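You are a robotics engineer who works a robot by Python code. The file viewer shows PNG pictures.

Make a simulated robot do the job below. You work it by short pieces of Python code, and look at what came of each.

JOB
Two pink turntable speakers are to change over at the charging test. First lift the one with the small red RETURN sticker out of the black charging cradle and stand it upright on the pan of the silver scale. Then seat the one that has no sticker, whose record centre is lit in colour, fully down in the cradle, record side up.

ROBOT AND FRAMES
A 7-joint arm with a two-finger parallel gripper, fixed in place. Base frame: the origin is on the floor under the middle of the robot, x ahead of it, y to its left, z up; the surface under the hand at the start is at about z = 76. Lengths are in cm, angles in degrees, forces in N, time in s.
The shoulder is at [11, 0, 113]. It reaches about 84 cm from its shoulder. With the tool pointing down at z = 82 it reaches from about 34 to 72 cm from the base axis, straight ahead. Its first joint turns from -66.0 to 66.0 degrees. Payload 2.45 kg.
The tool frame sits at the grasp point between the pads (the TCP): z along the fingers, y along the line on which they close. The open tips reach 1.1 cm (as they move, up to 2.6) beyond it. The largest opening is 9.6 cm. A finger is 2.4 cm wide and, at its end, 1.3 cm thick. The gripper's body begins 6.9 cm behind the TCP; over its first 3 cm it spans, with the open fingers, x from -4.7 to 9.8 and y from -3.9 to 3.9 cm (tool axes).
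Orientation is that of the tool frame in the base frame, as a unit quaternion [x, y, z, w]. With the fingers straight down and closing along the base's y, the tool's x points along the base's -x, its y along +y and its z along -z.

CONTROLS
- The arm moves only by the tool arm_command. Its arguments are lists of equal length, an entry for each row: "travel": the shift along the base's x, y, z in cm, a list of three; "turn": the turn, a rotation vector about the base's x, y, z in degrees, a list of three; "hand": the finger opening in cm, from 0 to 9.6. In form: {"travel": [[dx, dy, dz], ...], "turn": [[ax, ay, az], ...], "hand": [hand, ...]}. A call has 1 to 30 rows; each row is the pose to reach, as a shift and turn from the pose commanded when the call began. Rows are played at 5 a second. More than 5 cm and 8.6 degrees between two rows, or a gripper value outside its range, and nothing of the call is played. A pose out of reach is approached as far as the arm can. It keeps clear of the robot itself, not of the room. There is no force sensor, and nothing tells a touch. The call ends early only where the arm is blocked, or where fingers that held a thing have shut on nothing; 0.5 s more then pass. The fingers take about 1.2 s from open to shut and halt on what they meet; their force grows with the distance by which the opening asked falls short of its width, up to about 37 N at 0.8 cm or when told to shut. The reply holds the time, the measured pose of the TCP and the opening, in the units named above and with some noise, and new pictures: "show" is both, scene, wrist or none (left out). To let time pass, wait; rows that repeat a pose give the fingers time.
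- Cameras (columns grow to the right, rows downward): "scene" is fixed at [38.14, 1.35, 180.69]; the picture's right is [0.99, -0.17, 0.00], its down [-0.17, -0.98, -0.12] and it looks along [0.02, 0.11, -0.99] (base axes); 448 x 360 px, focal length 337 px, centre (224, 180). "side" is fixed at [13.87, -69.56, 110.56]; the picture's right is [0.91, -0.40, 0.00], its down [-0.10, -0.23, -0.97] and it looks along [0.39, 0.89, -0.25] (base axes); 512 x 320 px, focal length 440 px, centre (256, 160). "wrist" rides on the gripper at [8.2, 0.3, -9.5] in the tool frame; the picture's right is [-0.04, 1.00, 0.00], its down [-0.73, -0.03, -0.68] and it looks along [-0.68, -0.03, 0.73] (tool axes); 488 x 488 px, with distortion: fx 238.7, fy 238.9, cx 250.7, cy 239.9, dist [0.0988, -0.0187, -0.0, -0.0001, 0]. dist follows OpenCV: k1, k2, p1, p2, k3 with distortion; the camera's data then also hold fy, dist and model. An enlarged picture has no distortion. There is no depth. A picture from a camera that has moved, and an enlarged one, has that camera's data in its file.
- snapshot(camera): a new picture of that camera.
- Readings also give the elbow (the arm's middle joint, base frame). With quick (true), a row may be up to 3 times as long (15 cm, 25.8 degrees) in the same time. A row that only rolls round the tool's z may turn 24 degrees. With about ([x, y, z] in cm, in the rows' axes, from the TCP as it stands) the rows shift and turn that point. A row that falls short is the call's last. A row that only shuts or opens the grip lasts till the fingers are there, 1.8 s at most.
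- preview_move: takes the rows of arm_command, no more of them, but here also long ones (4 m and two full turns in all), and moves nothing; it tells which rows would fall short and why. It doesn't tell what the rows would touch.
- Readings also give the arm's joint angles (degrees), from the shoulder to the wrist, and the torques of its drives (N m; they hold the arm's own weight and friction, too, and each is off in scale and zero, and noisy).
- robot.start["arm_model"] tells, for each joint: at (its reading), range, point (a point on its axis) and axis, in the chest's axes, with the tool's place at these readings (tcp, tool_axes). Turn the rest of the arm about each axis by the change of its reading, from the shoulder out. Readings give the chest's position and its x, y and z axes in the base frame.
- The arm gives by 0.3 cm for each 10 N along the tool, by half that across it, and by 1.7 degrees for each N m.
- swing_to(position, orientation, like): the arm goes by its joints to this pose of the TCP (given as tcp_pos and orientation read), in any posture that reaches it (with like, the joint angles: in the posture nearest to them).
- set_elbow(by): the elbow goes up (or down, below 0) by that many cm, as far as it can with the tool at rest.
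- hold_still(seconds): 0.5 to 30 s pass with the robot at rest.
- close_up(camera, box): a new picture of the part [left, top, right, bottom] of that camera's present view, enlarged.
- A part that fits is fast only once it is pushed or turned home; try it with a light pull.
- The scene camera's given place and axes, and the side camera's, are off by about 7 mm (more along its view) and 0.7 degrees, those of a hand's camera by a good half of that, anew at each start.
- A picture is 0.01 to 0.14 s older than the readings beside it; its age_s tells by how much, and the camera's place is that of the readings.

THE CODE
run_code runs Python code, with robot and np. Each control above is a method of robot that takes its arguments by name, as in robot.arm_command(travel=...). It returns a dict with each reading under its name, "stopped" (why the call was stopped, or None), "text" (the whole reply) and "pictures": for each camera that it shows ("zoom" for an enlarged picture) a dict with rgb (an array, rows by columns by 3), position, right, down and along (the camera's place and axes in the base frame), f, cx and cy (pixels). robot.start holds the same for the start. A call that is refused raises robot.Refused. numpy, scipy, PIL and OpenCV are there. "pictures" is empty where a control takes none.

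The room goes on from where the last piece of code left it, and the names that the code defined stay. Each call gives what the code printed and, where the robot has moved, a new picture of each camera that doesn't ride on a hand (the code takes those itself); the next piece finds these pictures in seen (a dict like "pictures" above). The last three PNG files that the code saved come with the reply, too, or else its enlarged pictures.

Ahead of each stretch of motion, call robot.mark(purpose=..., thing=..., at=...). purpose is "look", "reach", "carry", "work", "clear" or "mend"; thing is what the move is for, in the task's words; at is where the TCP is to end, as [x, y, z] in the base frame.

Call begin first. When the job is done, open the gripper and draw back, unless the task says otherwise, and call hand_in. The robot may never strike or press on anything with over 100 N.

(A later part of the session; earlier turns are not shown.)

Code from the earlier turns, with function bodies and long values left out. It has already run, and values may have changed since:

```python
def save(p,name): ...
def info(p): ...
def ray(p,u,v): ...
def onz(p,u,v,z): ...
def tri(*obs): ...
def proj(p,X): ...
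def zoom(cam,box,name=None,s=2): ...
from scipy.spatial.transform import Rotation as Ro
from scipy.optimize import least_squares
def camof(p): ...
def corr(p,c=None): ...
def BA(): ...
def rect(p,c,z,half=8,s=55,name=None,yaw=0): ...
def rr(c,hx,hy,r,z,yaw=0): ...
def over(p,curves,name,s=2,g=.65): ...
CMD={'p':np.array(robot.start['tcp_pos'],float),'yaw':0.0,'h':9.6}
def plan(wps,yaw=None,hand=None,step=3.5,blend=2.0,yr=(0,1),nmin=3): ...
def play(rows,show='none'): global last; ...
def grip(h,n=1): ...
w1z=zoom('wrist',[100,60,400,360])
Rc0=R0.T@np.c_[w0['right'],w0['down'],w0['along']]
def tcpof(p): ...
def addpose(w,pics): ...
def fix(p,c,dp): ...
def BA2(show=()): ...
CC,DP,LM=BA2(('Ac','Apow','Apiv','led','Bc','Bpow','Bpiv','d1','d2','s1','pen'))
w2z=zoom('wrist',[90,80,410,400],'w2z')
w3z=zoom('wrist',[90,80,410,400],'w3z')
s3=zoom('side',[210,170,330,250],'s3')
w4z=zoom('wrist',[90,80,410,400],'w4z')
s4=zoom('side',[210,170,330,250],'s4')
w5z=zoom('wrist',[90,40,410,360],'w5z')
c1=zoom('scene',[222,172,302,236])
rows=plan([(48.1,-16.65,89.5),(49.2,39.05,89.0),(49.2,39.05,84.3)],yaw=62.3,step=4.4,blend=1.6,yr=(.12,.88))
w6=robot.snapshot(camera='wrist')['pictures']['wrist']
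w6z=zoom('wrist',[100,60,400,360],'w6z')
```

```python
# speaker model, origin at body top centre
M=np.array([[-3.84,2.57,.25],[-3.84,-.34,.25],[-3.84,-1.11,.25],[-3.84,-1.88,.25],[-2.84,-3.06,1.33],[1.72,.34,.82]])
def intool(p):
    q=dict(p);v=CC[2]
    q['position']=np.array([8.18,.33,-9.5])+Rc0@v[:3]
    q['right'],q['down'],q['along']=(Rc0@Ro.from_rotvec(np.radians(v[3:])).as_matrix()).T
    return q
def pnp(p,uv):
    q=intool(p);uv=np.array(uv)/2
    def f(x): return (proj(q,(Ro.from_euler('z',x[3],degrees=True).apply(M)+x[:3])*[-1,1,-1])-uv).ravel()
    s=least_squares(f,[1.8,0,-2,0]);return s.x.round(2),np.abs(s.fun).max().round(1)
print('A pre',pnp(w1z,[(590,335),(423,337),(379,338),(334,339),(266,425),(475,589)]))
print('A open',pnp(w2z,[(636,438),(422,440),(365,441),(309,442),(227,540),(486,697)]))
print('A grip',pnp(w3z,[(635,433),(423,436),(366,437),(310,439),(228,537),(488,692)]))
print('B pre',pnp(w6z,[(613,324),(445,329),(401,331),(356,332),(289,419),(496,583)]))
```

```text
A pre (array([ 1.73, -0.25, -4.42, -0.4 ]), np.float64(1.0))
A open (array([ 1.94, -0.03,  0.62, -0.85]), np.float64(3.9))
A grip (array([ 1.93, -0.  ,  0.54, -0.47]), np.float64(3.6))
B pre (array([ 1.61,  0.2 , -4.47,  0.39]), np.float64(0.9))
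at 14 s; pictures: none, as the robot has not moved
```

```python
d=Ro.from_euler('z',62.3,degrees=True).apply([-.17,.2,0])
g=CMD['p']+d;g[2]=79.35
robot.mark(purpose='reach',thing='speaker with no sticker and a lit record centre',at=g.round(2).tolist())
play(plan([(g[0],g[1],82.6),g],yaw=62.7,step=2,blend=.6,yr=(0,.4)))
w7z=zoom('wrist',[90,80,410,400],'w7z');print(tcpof(w7z))
s7=zoom('side',[160,112,280,192],'s7')
```

```text
t 15.4 stop None cmd [48.94 38.99 79.35] 62.7 tcp [49.13, 39.12, 79.43] eul [2.000e-02 2.600e-01 6.277e+01] gap 9.59 tq [0.27, -12.05, 0.06, -3.9, -0.13, -0.08, 0.04]
(array([49.06, 39.01, 79.4 ]), array([ 0.32,  0.2 , 62.64]))
at 15 s; pictures: scene, side, w7z.png, s7.png
```

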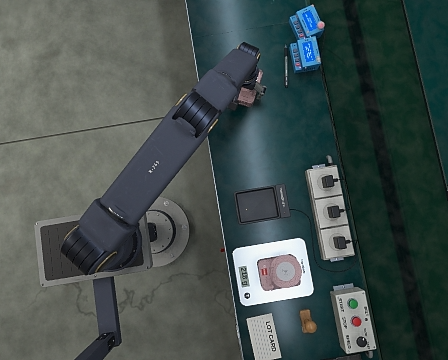

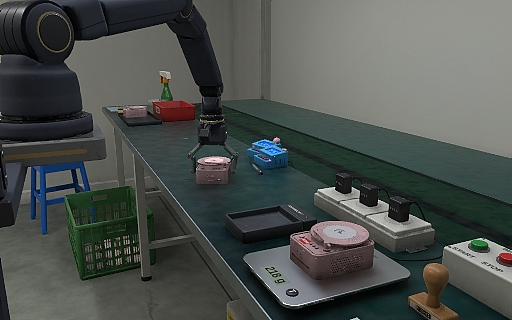

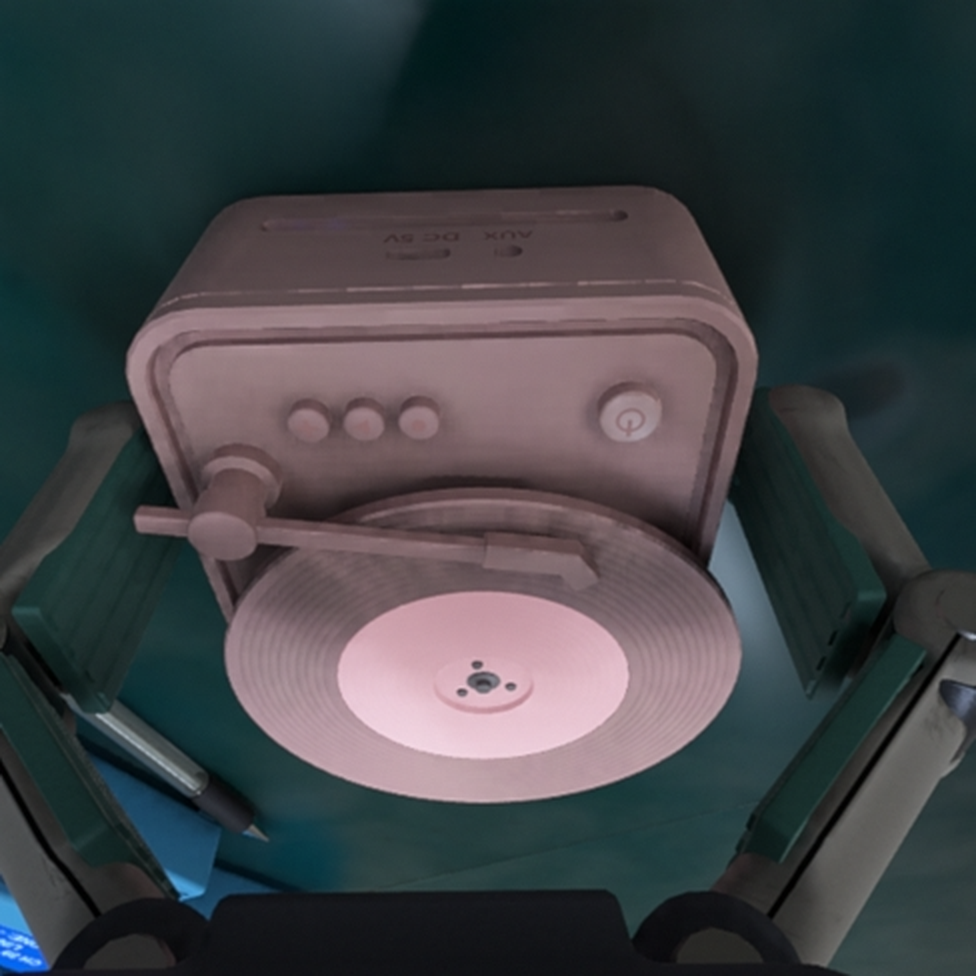

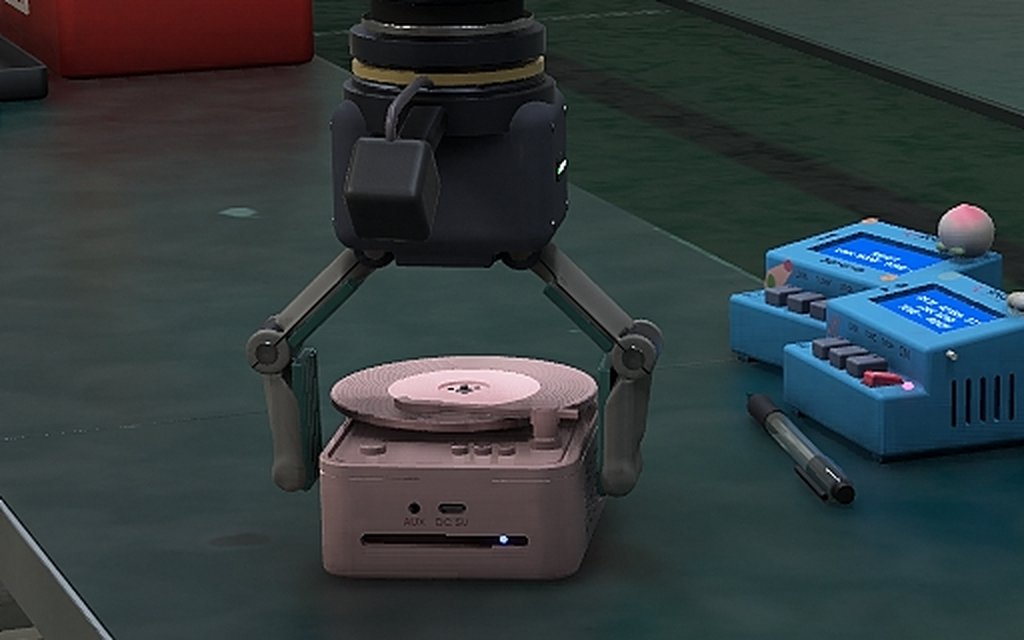

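```python
print('B open',pnp(w7z,[(630,418),(419,421),(364,423),(308,424),(222,535),(483,683)]))
grip(7.6)
w8z=zoom('wrist',[90,80,410,400],'w8z');print(tcpof(w8z))
s8=zoom('side',[160,112,280,192],'s8')
```

```text
B open (array([ 1.76, -0.03,  0.48, -0.18]), np.float64(1.0))
t 16.6 stop None cmd [48.94 38.99 79.35] 62.7 tcp [49.04, 38.96, 79.42] eul [-4.000e-02  1.600e-01  6.277e+01] gap 8.52 tq [-1.15, -11.05, 1.55, -3.6, 0.29, 0.12, -0.04]
(array([49.01, 38.78, 79.48]), array([ 0.15,  0.14, 62.72]))
at 17 s; pictures: scene, side, w8z.png, s8.png
```

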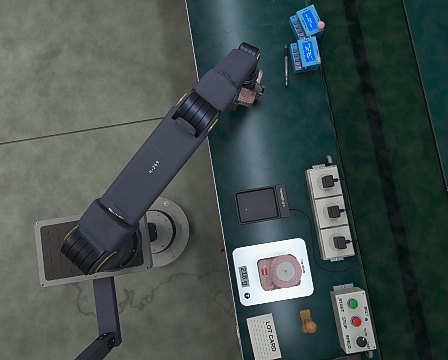

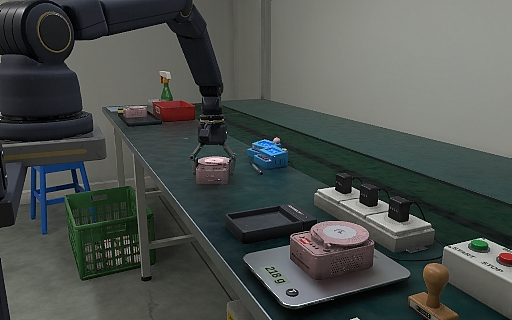

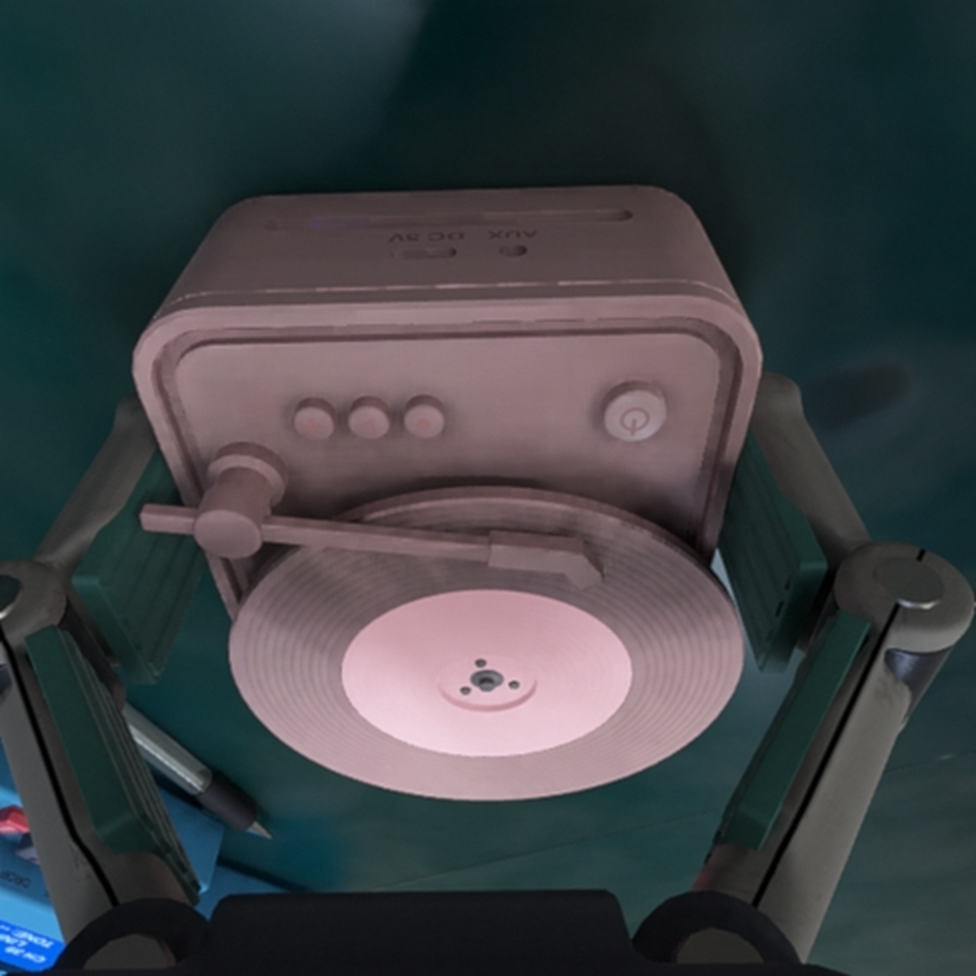

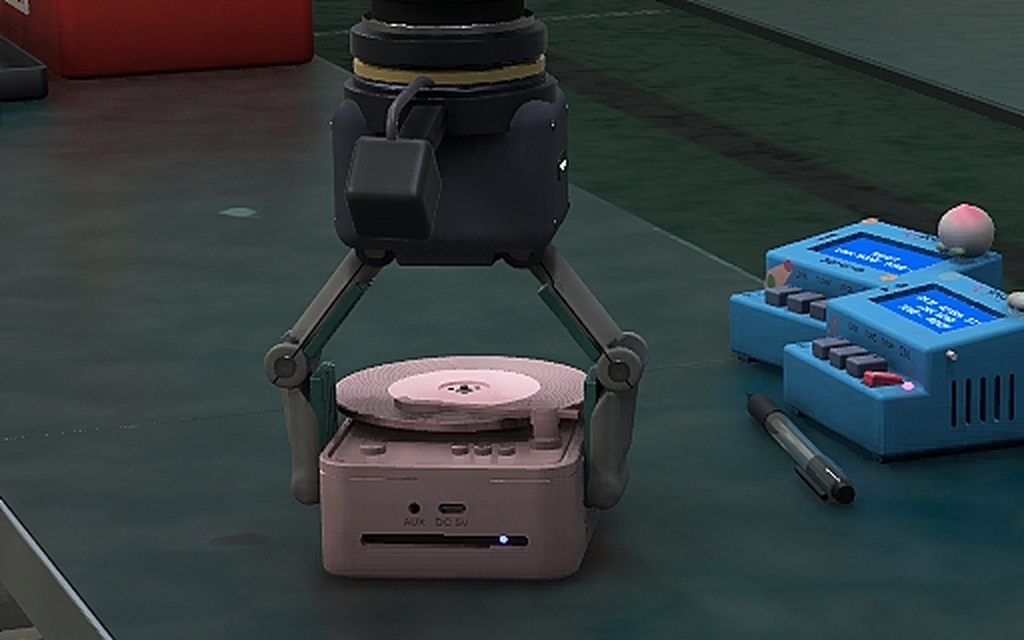

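```python
b,_=pnp(w8z,[(634,417),(424,419),(369,421),(314,422),(228,533),(486,681)]);print('B grip',b)
tx=45.55+(1.93-b[0]);ty=3.33-b[1]
p0=CMD['p'].copy()
rows=plan([(p0[0],p0[1],86.5),(tx,ty,86.5),(tx,ty,82.9)],yaw=-0.6,step=3.2,blend=1.5,yr=(.12,.85))
print((np.array(rows['travel'])+CMD['p']).round(1)[[0,1,2,3,4,5,-4,-3,-2,-1]],robot.preview_move(**rows)['text'])
robot.mark(purpose='carry',thing='speaker with no sticker, into the black charging cradle',at=[round(tx,2),round(ty+.1,2),80.5])
play(rows)
w9z=zoom('wrist',[90,80,410,400],'w9z');print(tcpof(w9z))
s9=zoom('side',[210,170,330,250],'s9')
```

```text
B grip [ 1.78  0.03  0.42 -0.3 ]
[[48.9 39.  79.6]
 [48.9 39.  80.5]
 [48.9 39.  81.8]
 [48.9 39.  83.6]
 [48.9 38.6 85.7]
 [48.7 36.3 86.5]
 [45.7  3.6 85.4]
 [45.7  3.3 84. ]
 [45.7  3.3 83.2]
 [45.7  3.3 82.9]] every row is in reach
t 21.1 stop None cmd [45.7  3.3 82.9] -0.6 tcp [45.75, 3.48, 82.8] eul [-0.11 -0.   -0.69] gap 8.52 tq [-0.78, -9.18, -1.37, -1.91, -0.12, -0.1, 0.05]
(array([45.66,  3.24, 82.76]), array([ 0.02, -0.14, -0.72]))
at 21 s; pictures: scene, side, w9z.png, s9.png
```

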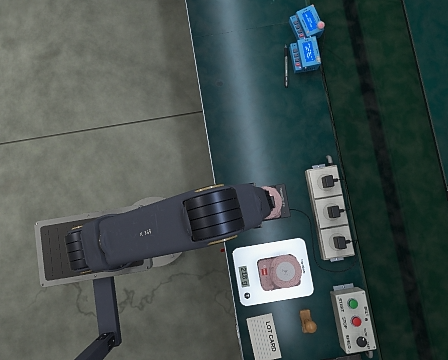

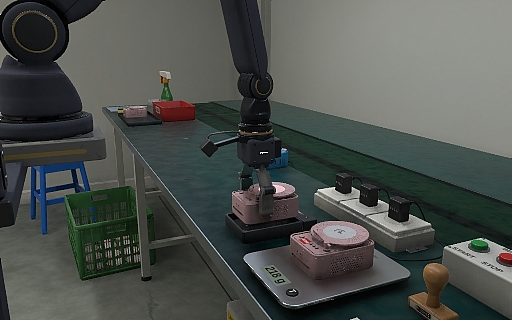

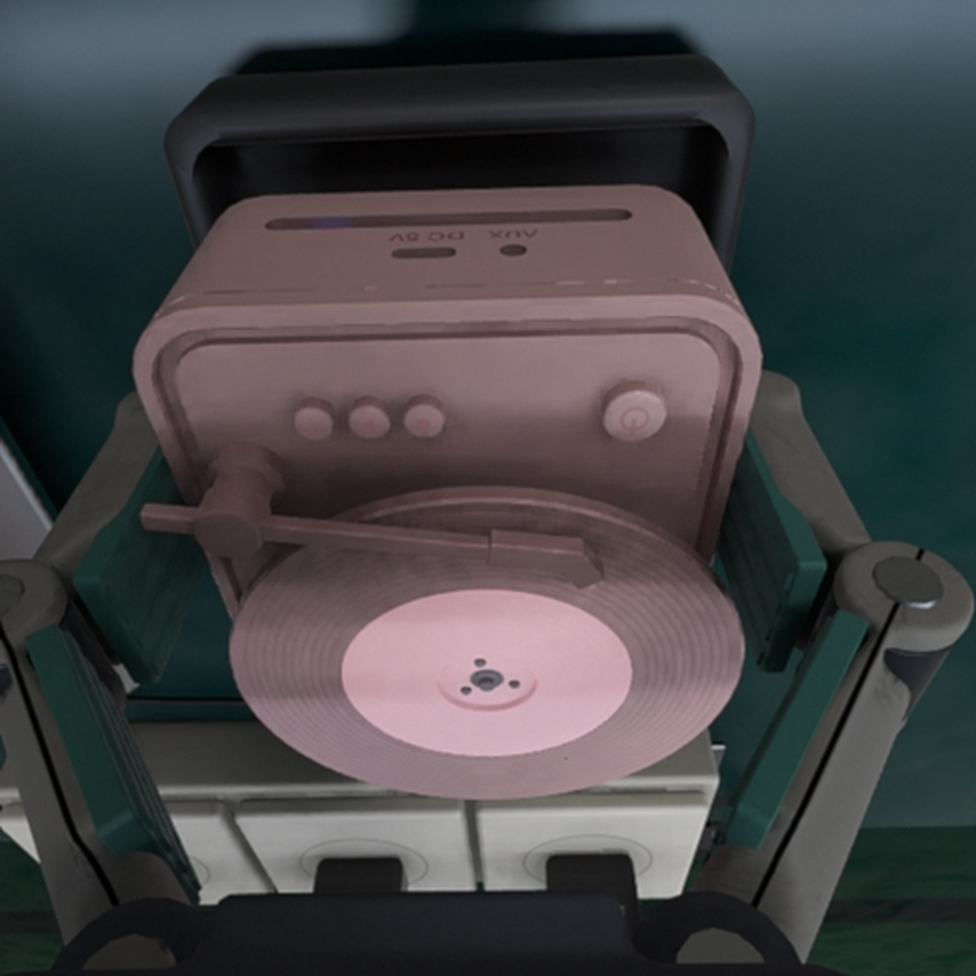

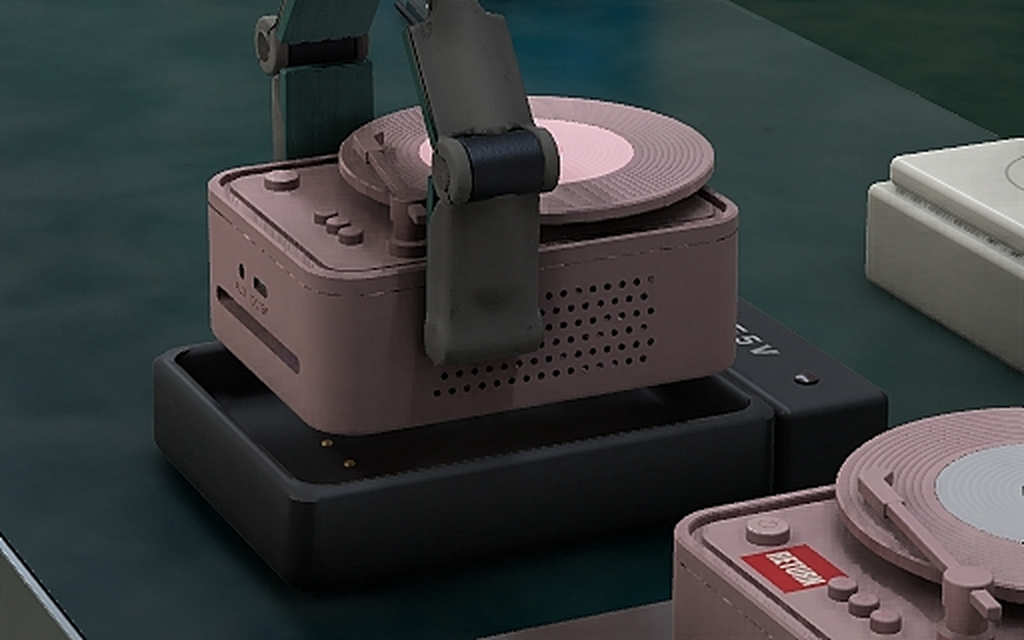

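```python
def rim(p,l,r,e,dz):
    q=intool(p);f=lambda uv,z:(onz(q,uv[0]/2,uv[1]/2,z)*[-1,1,-1])
    a,b_,c=f(l,dz+.15),f(r,dz+.15),f(e,dz)
    return 'ymid %.2f width %.2f xedge %.2f'%((a[1]+b_[1])/2,b_[1]-a[1],c[0])
print(rim(w3z,(113,222),(785,200),(450,212),1.95))
print(rim(w4z,(194,135),(723,115),(450,128),6.1))
print(rim(w9z,(163,155),(756,128),(450,135),4.35))
for nm,p,uv,z in(('A seat',s3,(270,260),81.27),('A up',s4,(268,102),85.42),('B',s9,(282,177),83.53)):
    print(nm,onz(corr(p),uv[0]/2,uv[1]/2,z).round(2))
over(s9,[rr((47.31,3.46),5.58,4.27,1.2,83.27,-.4),rr((47.31,3.46),5.58,4.27,1.2,79.45,-.4)],'o1')
over(s3,[rr((47.31,3.46),5.58,4.27,1.2,81.0,-.4)],'o2')
```

```text
ymid 0.02 width 10.07 xedge -3.91
ymid 0.04 width 10.09 xedge -3.82
ymid 0.11 width 10.17 xedge -4.24
A seat [43.46  6.02 81.27]
A up [43.36  5.77 85.42]
B [43.62  5.58 83.53]
at 21 s; pictures: o1.png, o2.png
```

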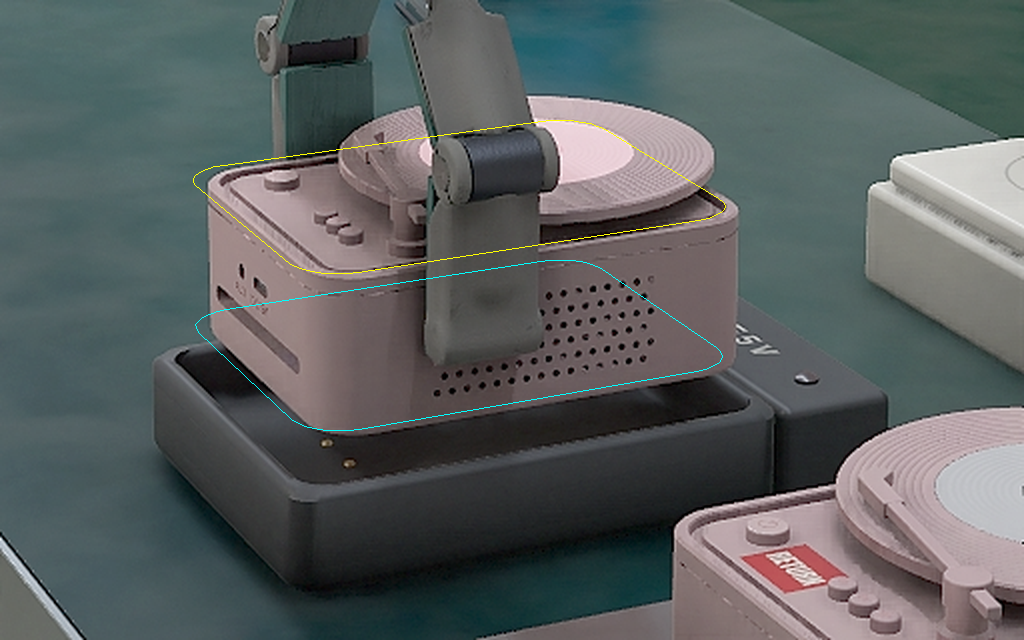

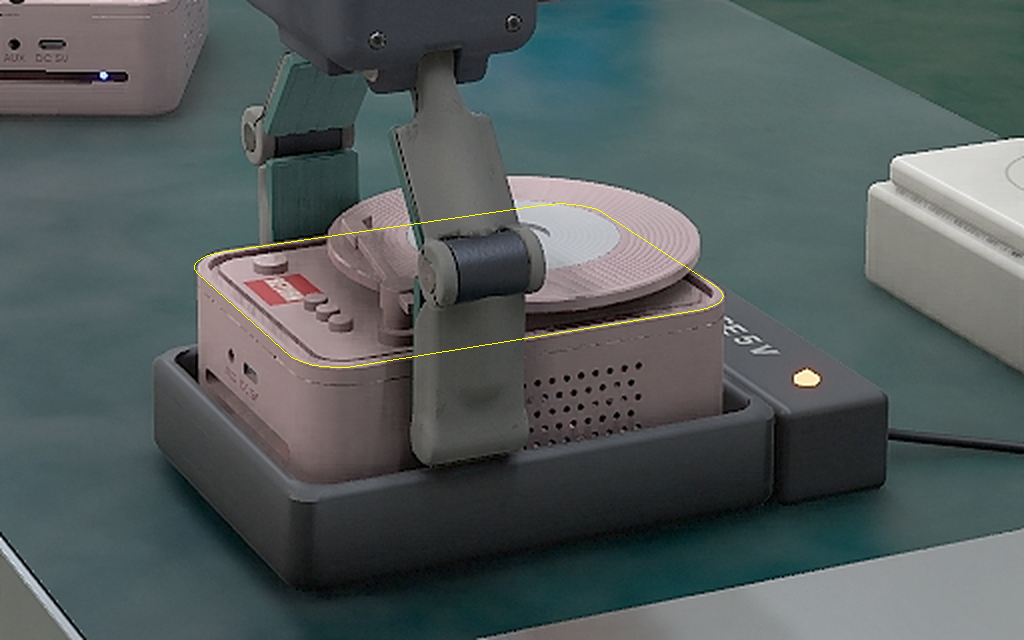

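```python
robot.mark(purpose='carry',thing='speaker with no sticker, fully down in the black charging cradle',at=[45.5,3.46,80.5])
play(dict(travel=[[-.2,.11,-.25],[-.25,.13,-.65],[-.25,.13,-1.2],[-.25,.13,-1.75],[-.25,.13,-2.15],[-.25,.13,-2.4]],turn=[[0,0,.15]]*6,hand=[7.6]*6))
wAz=zoom('wrist',[90,80,410,400],'wAz');print(tcpof(wAz))
sA=zoom('side',[210,170,330,250],'sA')
```

```text
t 22.6 stop None cmd [45.45  3.43 80.5 ] -0.45 tcp [45.52, 3.45, 80.64] eul [ 0.   0.  -0.8] gap 8.52 tq [-0.89, -8.24, -2.07, -1.66, -0.2, -0.37, 0.08]
(array([45.43,  3.4 , 80.66]), array([ 0.09,  0.1 , -0.67]))
at 23 s; pictures: scene, side, wAz.png, sA.png
```

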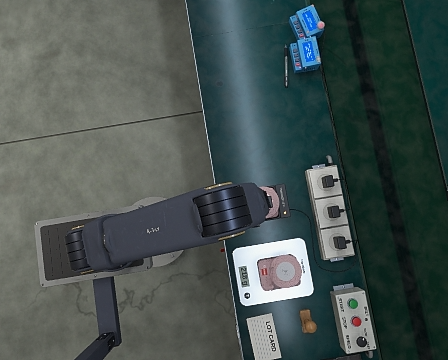

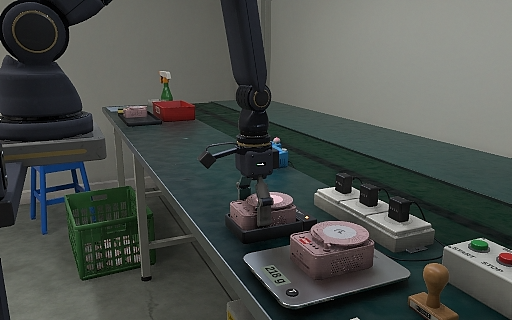

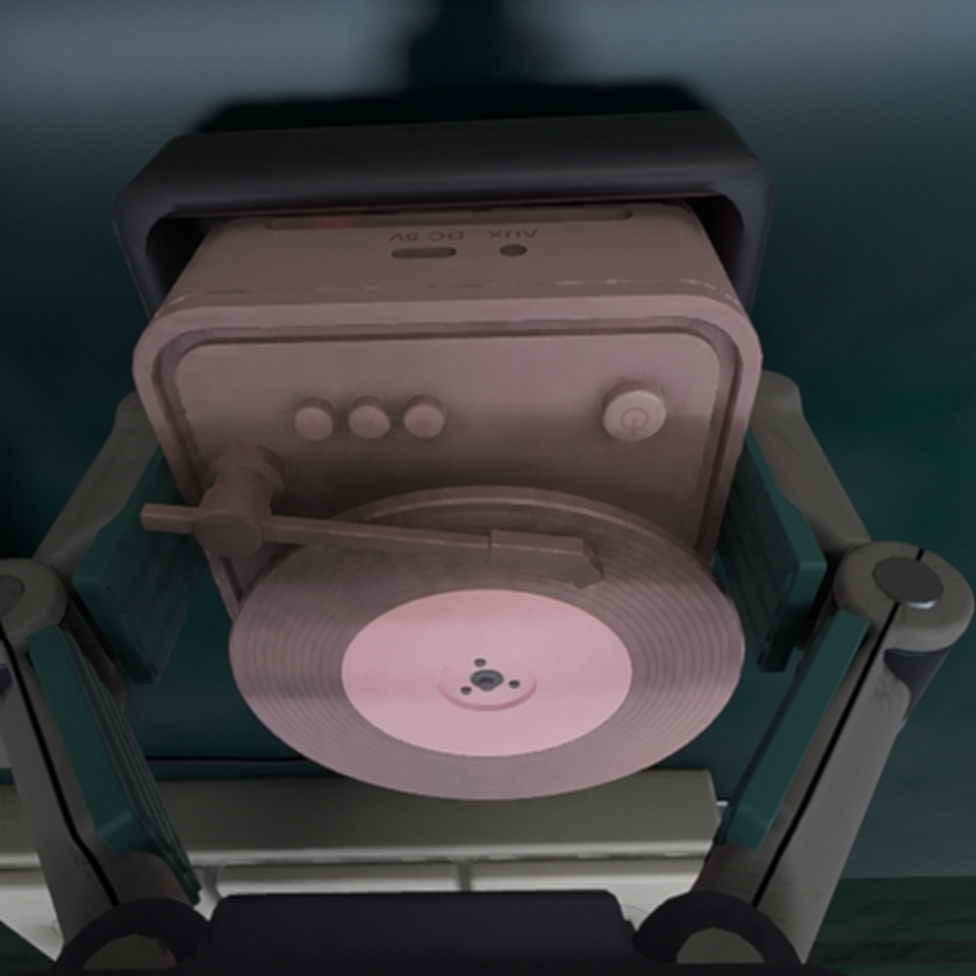

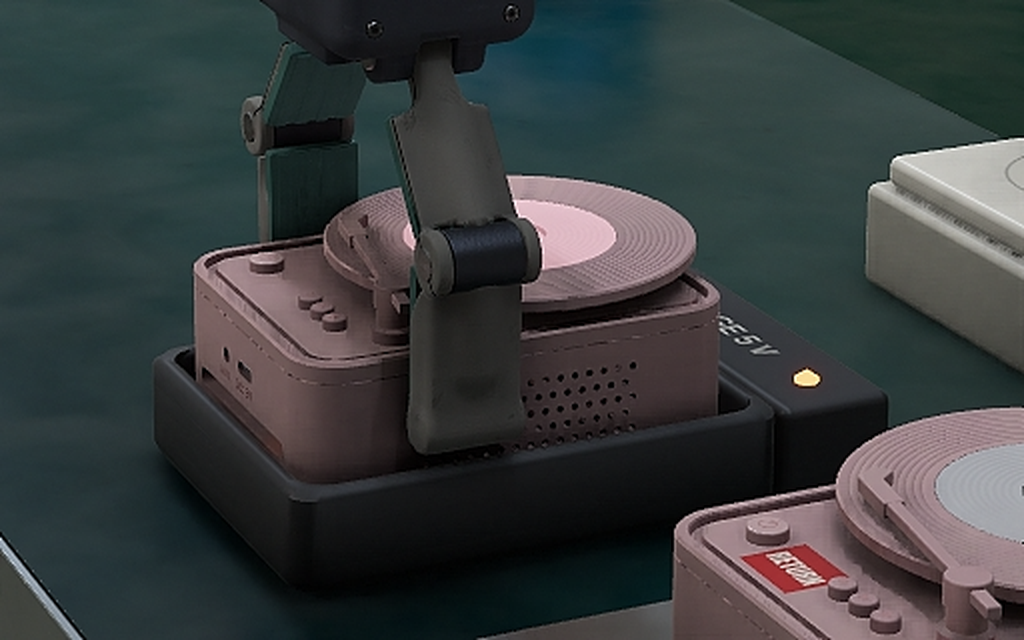

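```python
robot.mark(purpose='clear',thing='speaker with no sticker, seated in the cradle',at=[45.45,3.43,95])
grip(9.6)
assert last['finger_gap']>9.4
play(plan([(45.45,3.43,95)],step=3))
sB=zoom('side',[210,170,330,250],'sB')
sC=zoom('side',[210,170,434,310],'sC')
wC=zoom('wrist',[0,0,340,340],'wC')
```

```text
t 23.4 stop None cmd [45.45  3.43 80.5 ] -0.45 tcp [45.65, 3.44, 80.41] eul [ 0.    0.   -0.23] gap 9.6 tq [-0.42, -8.48, -0.96, -1.71, -0.13, -0.01, 0.01]
t 25.4 stop None cmd [45.45  3.43 95.  ] -0.45 tcp [45.4, 3.63, 95.09] eul [ 0.    0.   -0.23] gap 9.6 tq [-0.6, -6.83, -0.87, -3.46, -0.11, 0.01, 0.04]
at 25 s; pictures: scene, side, sB.png, sC.png, wC.png
```

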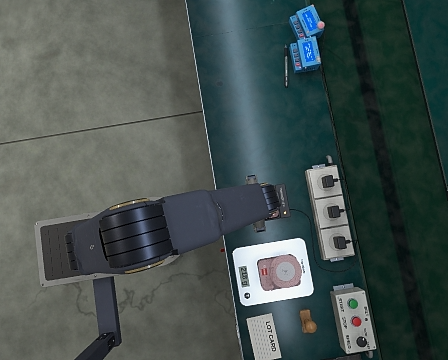

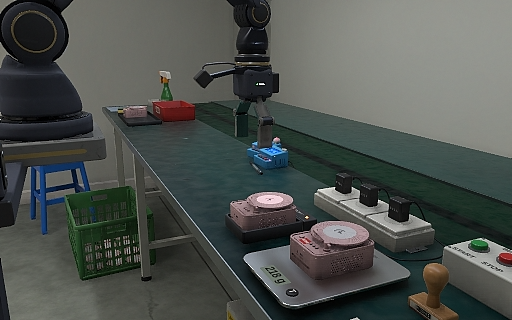

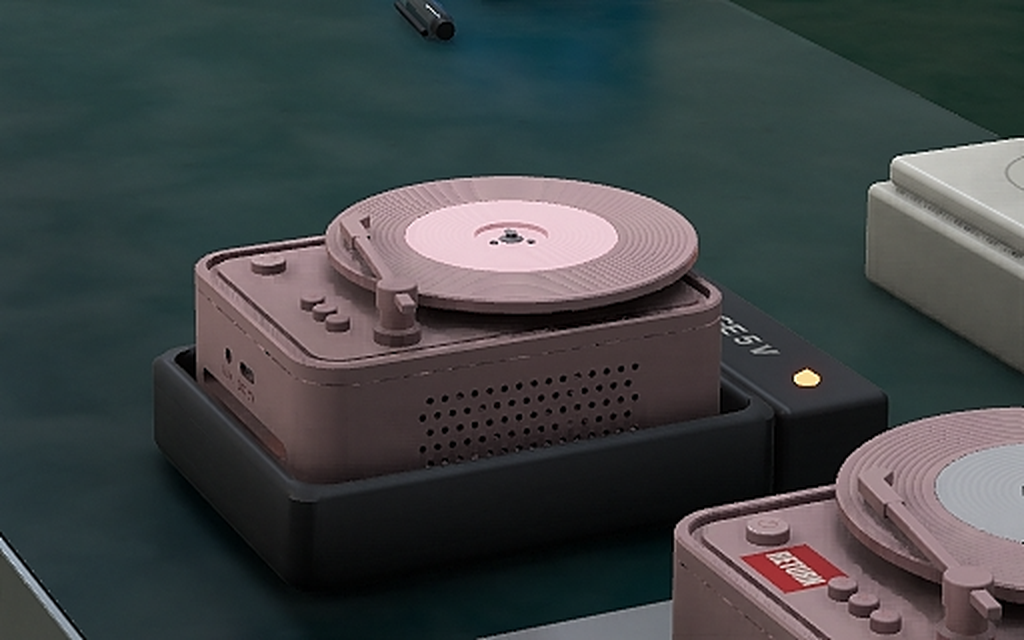

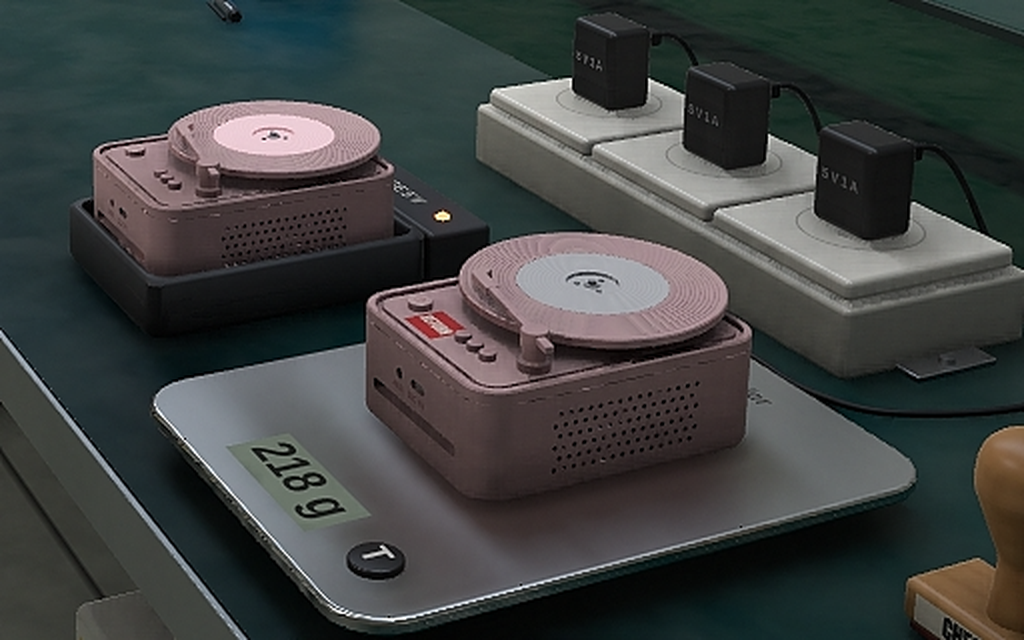

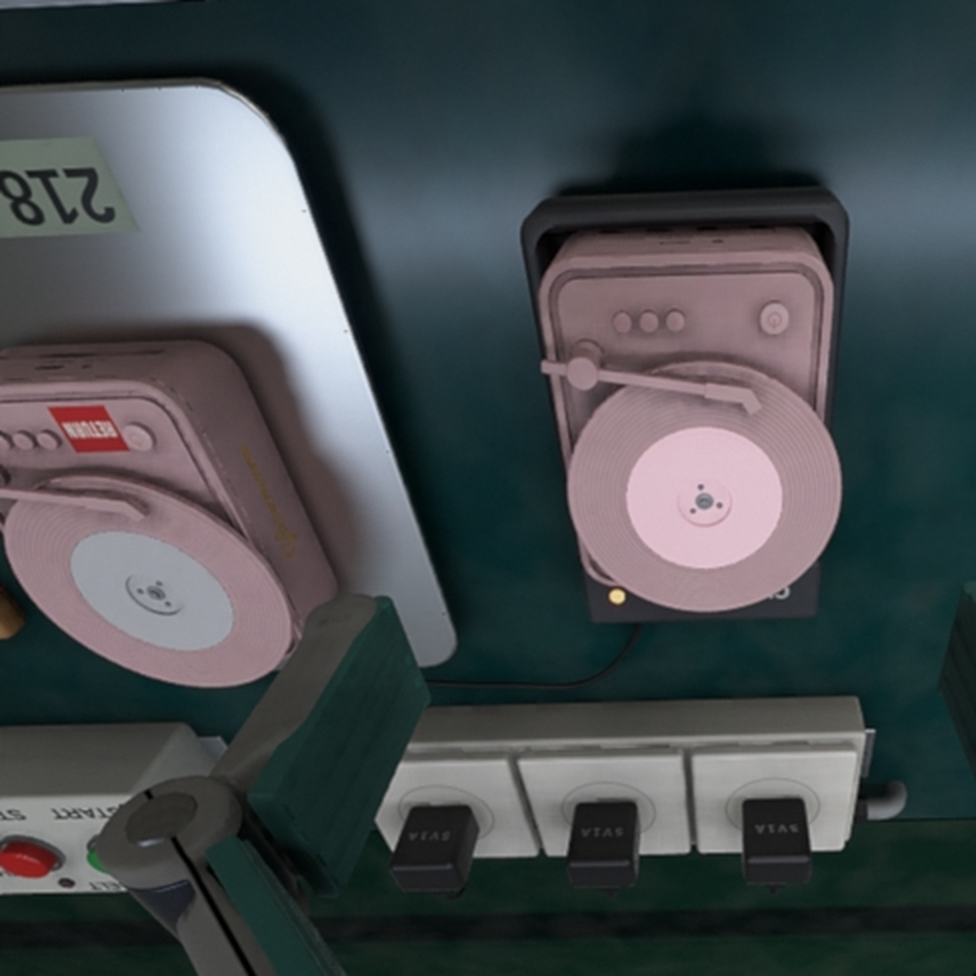

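Request:
hand_in()

```text
Handed in.
```

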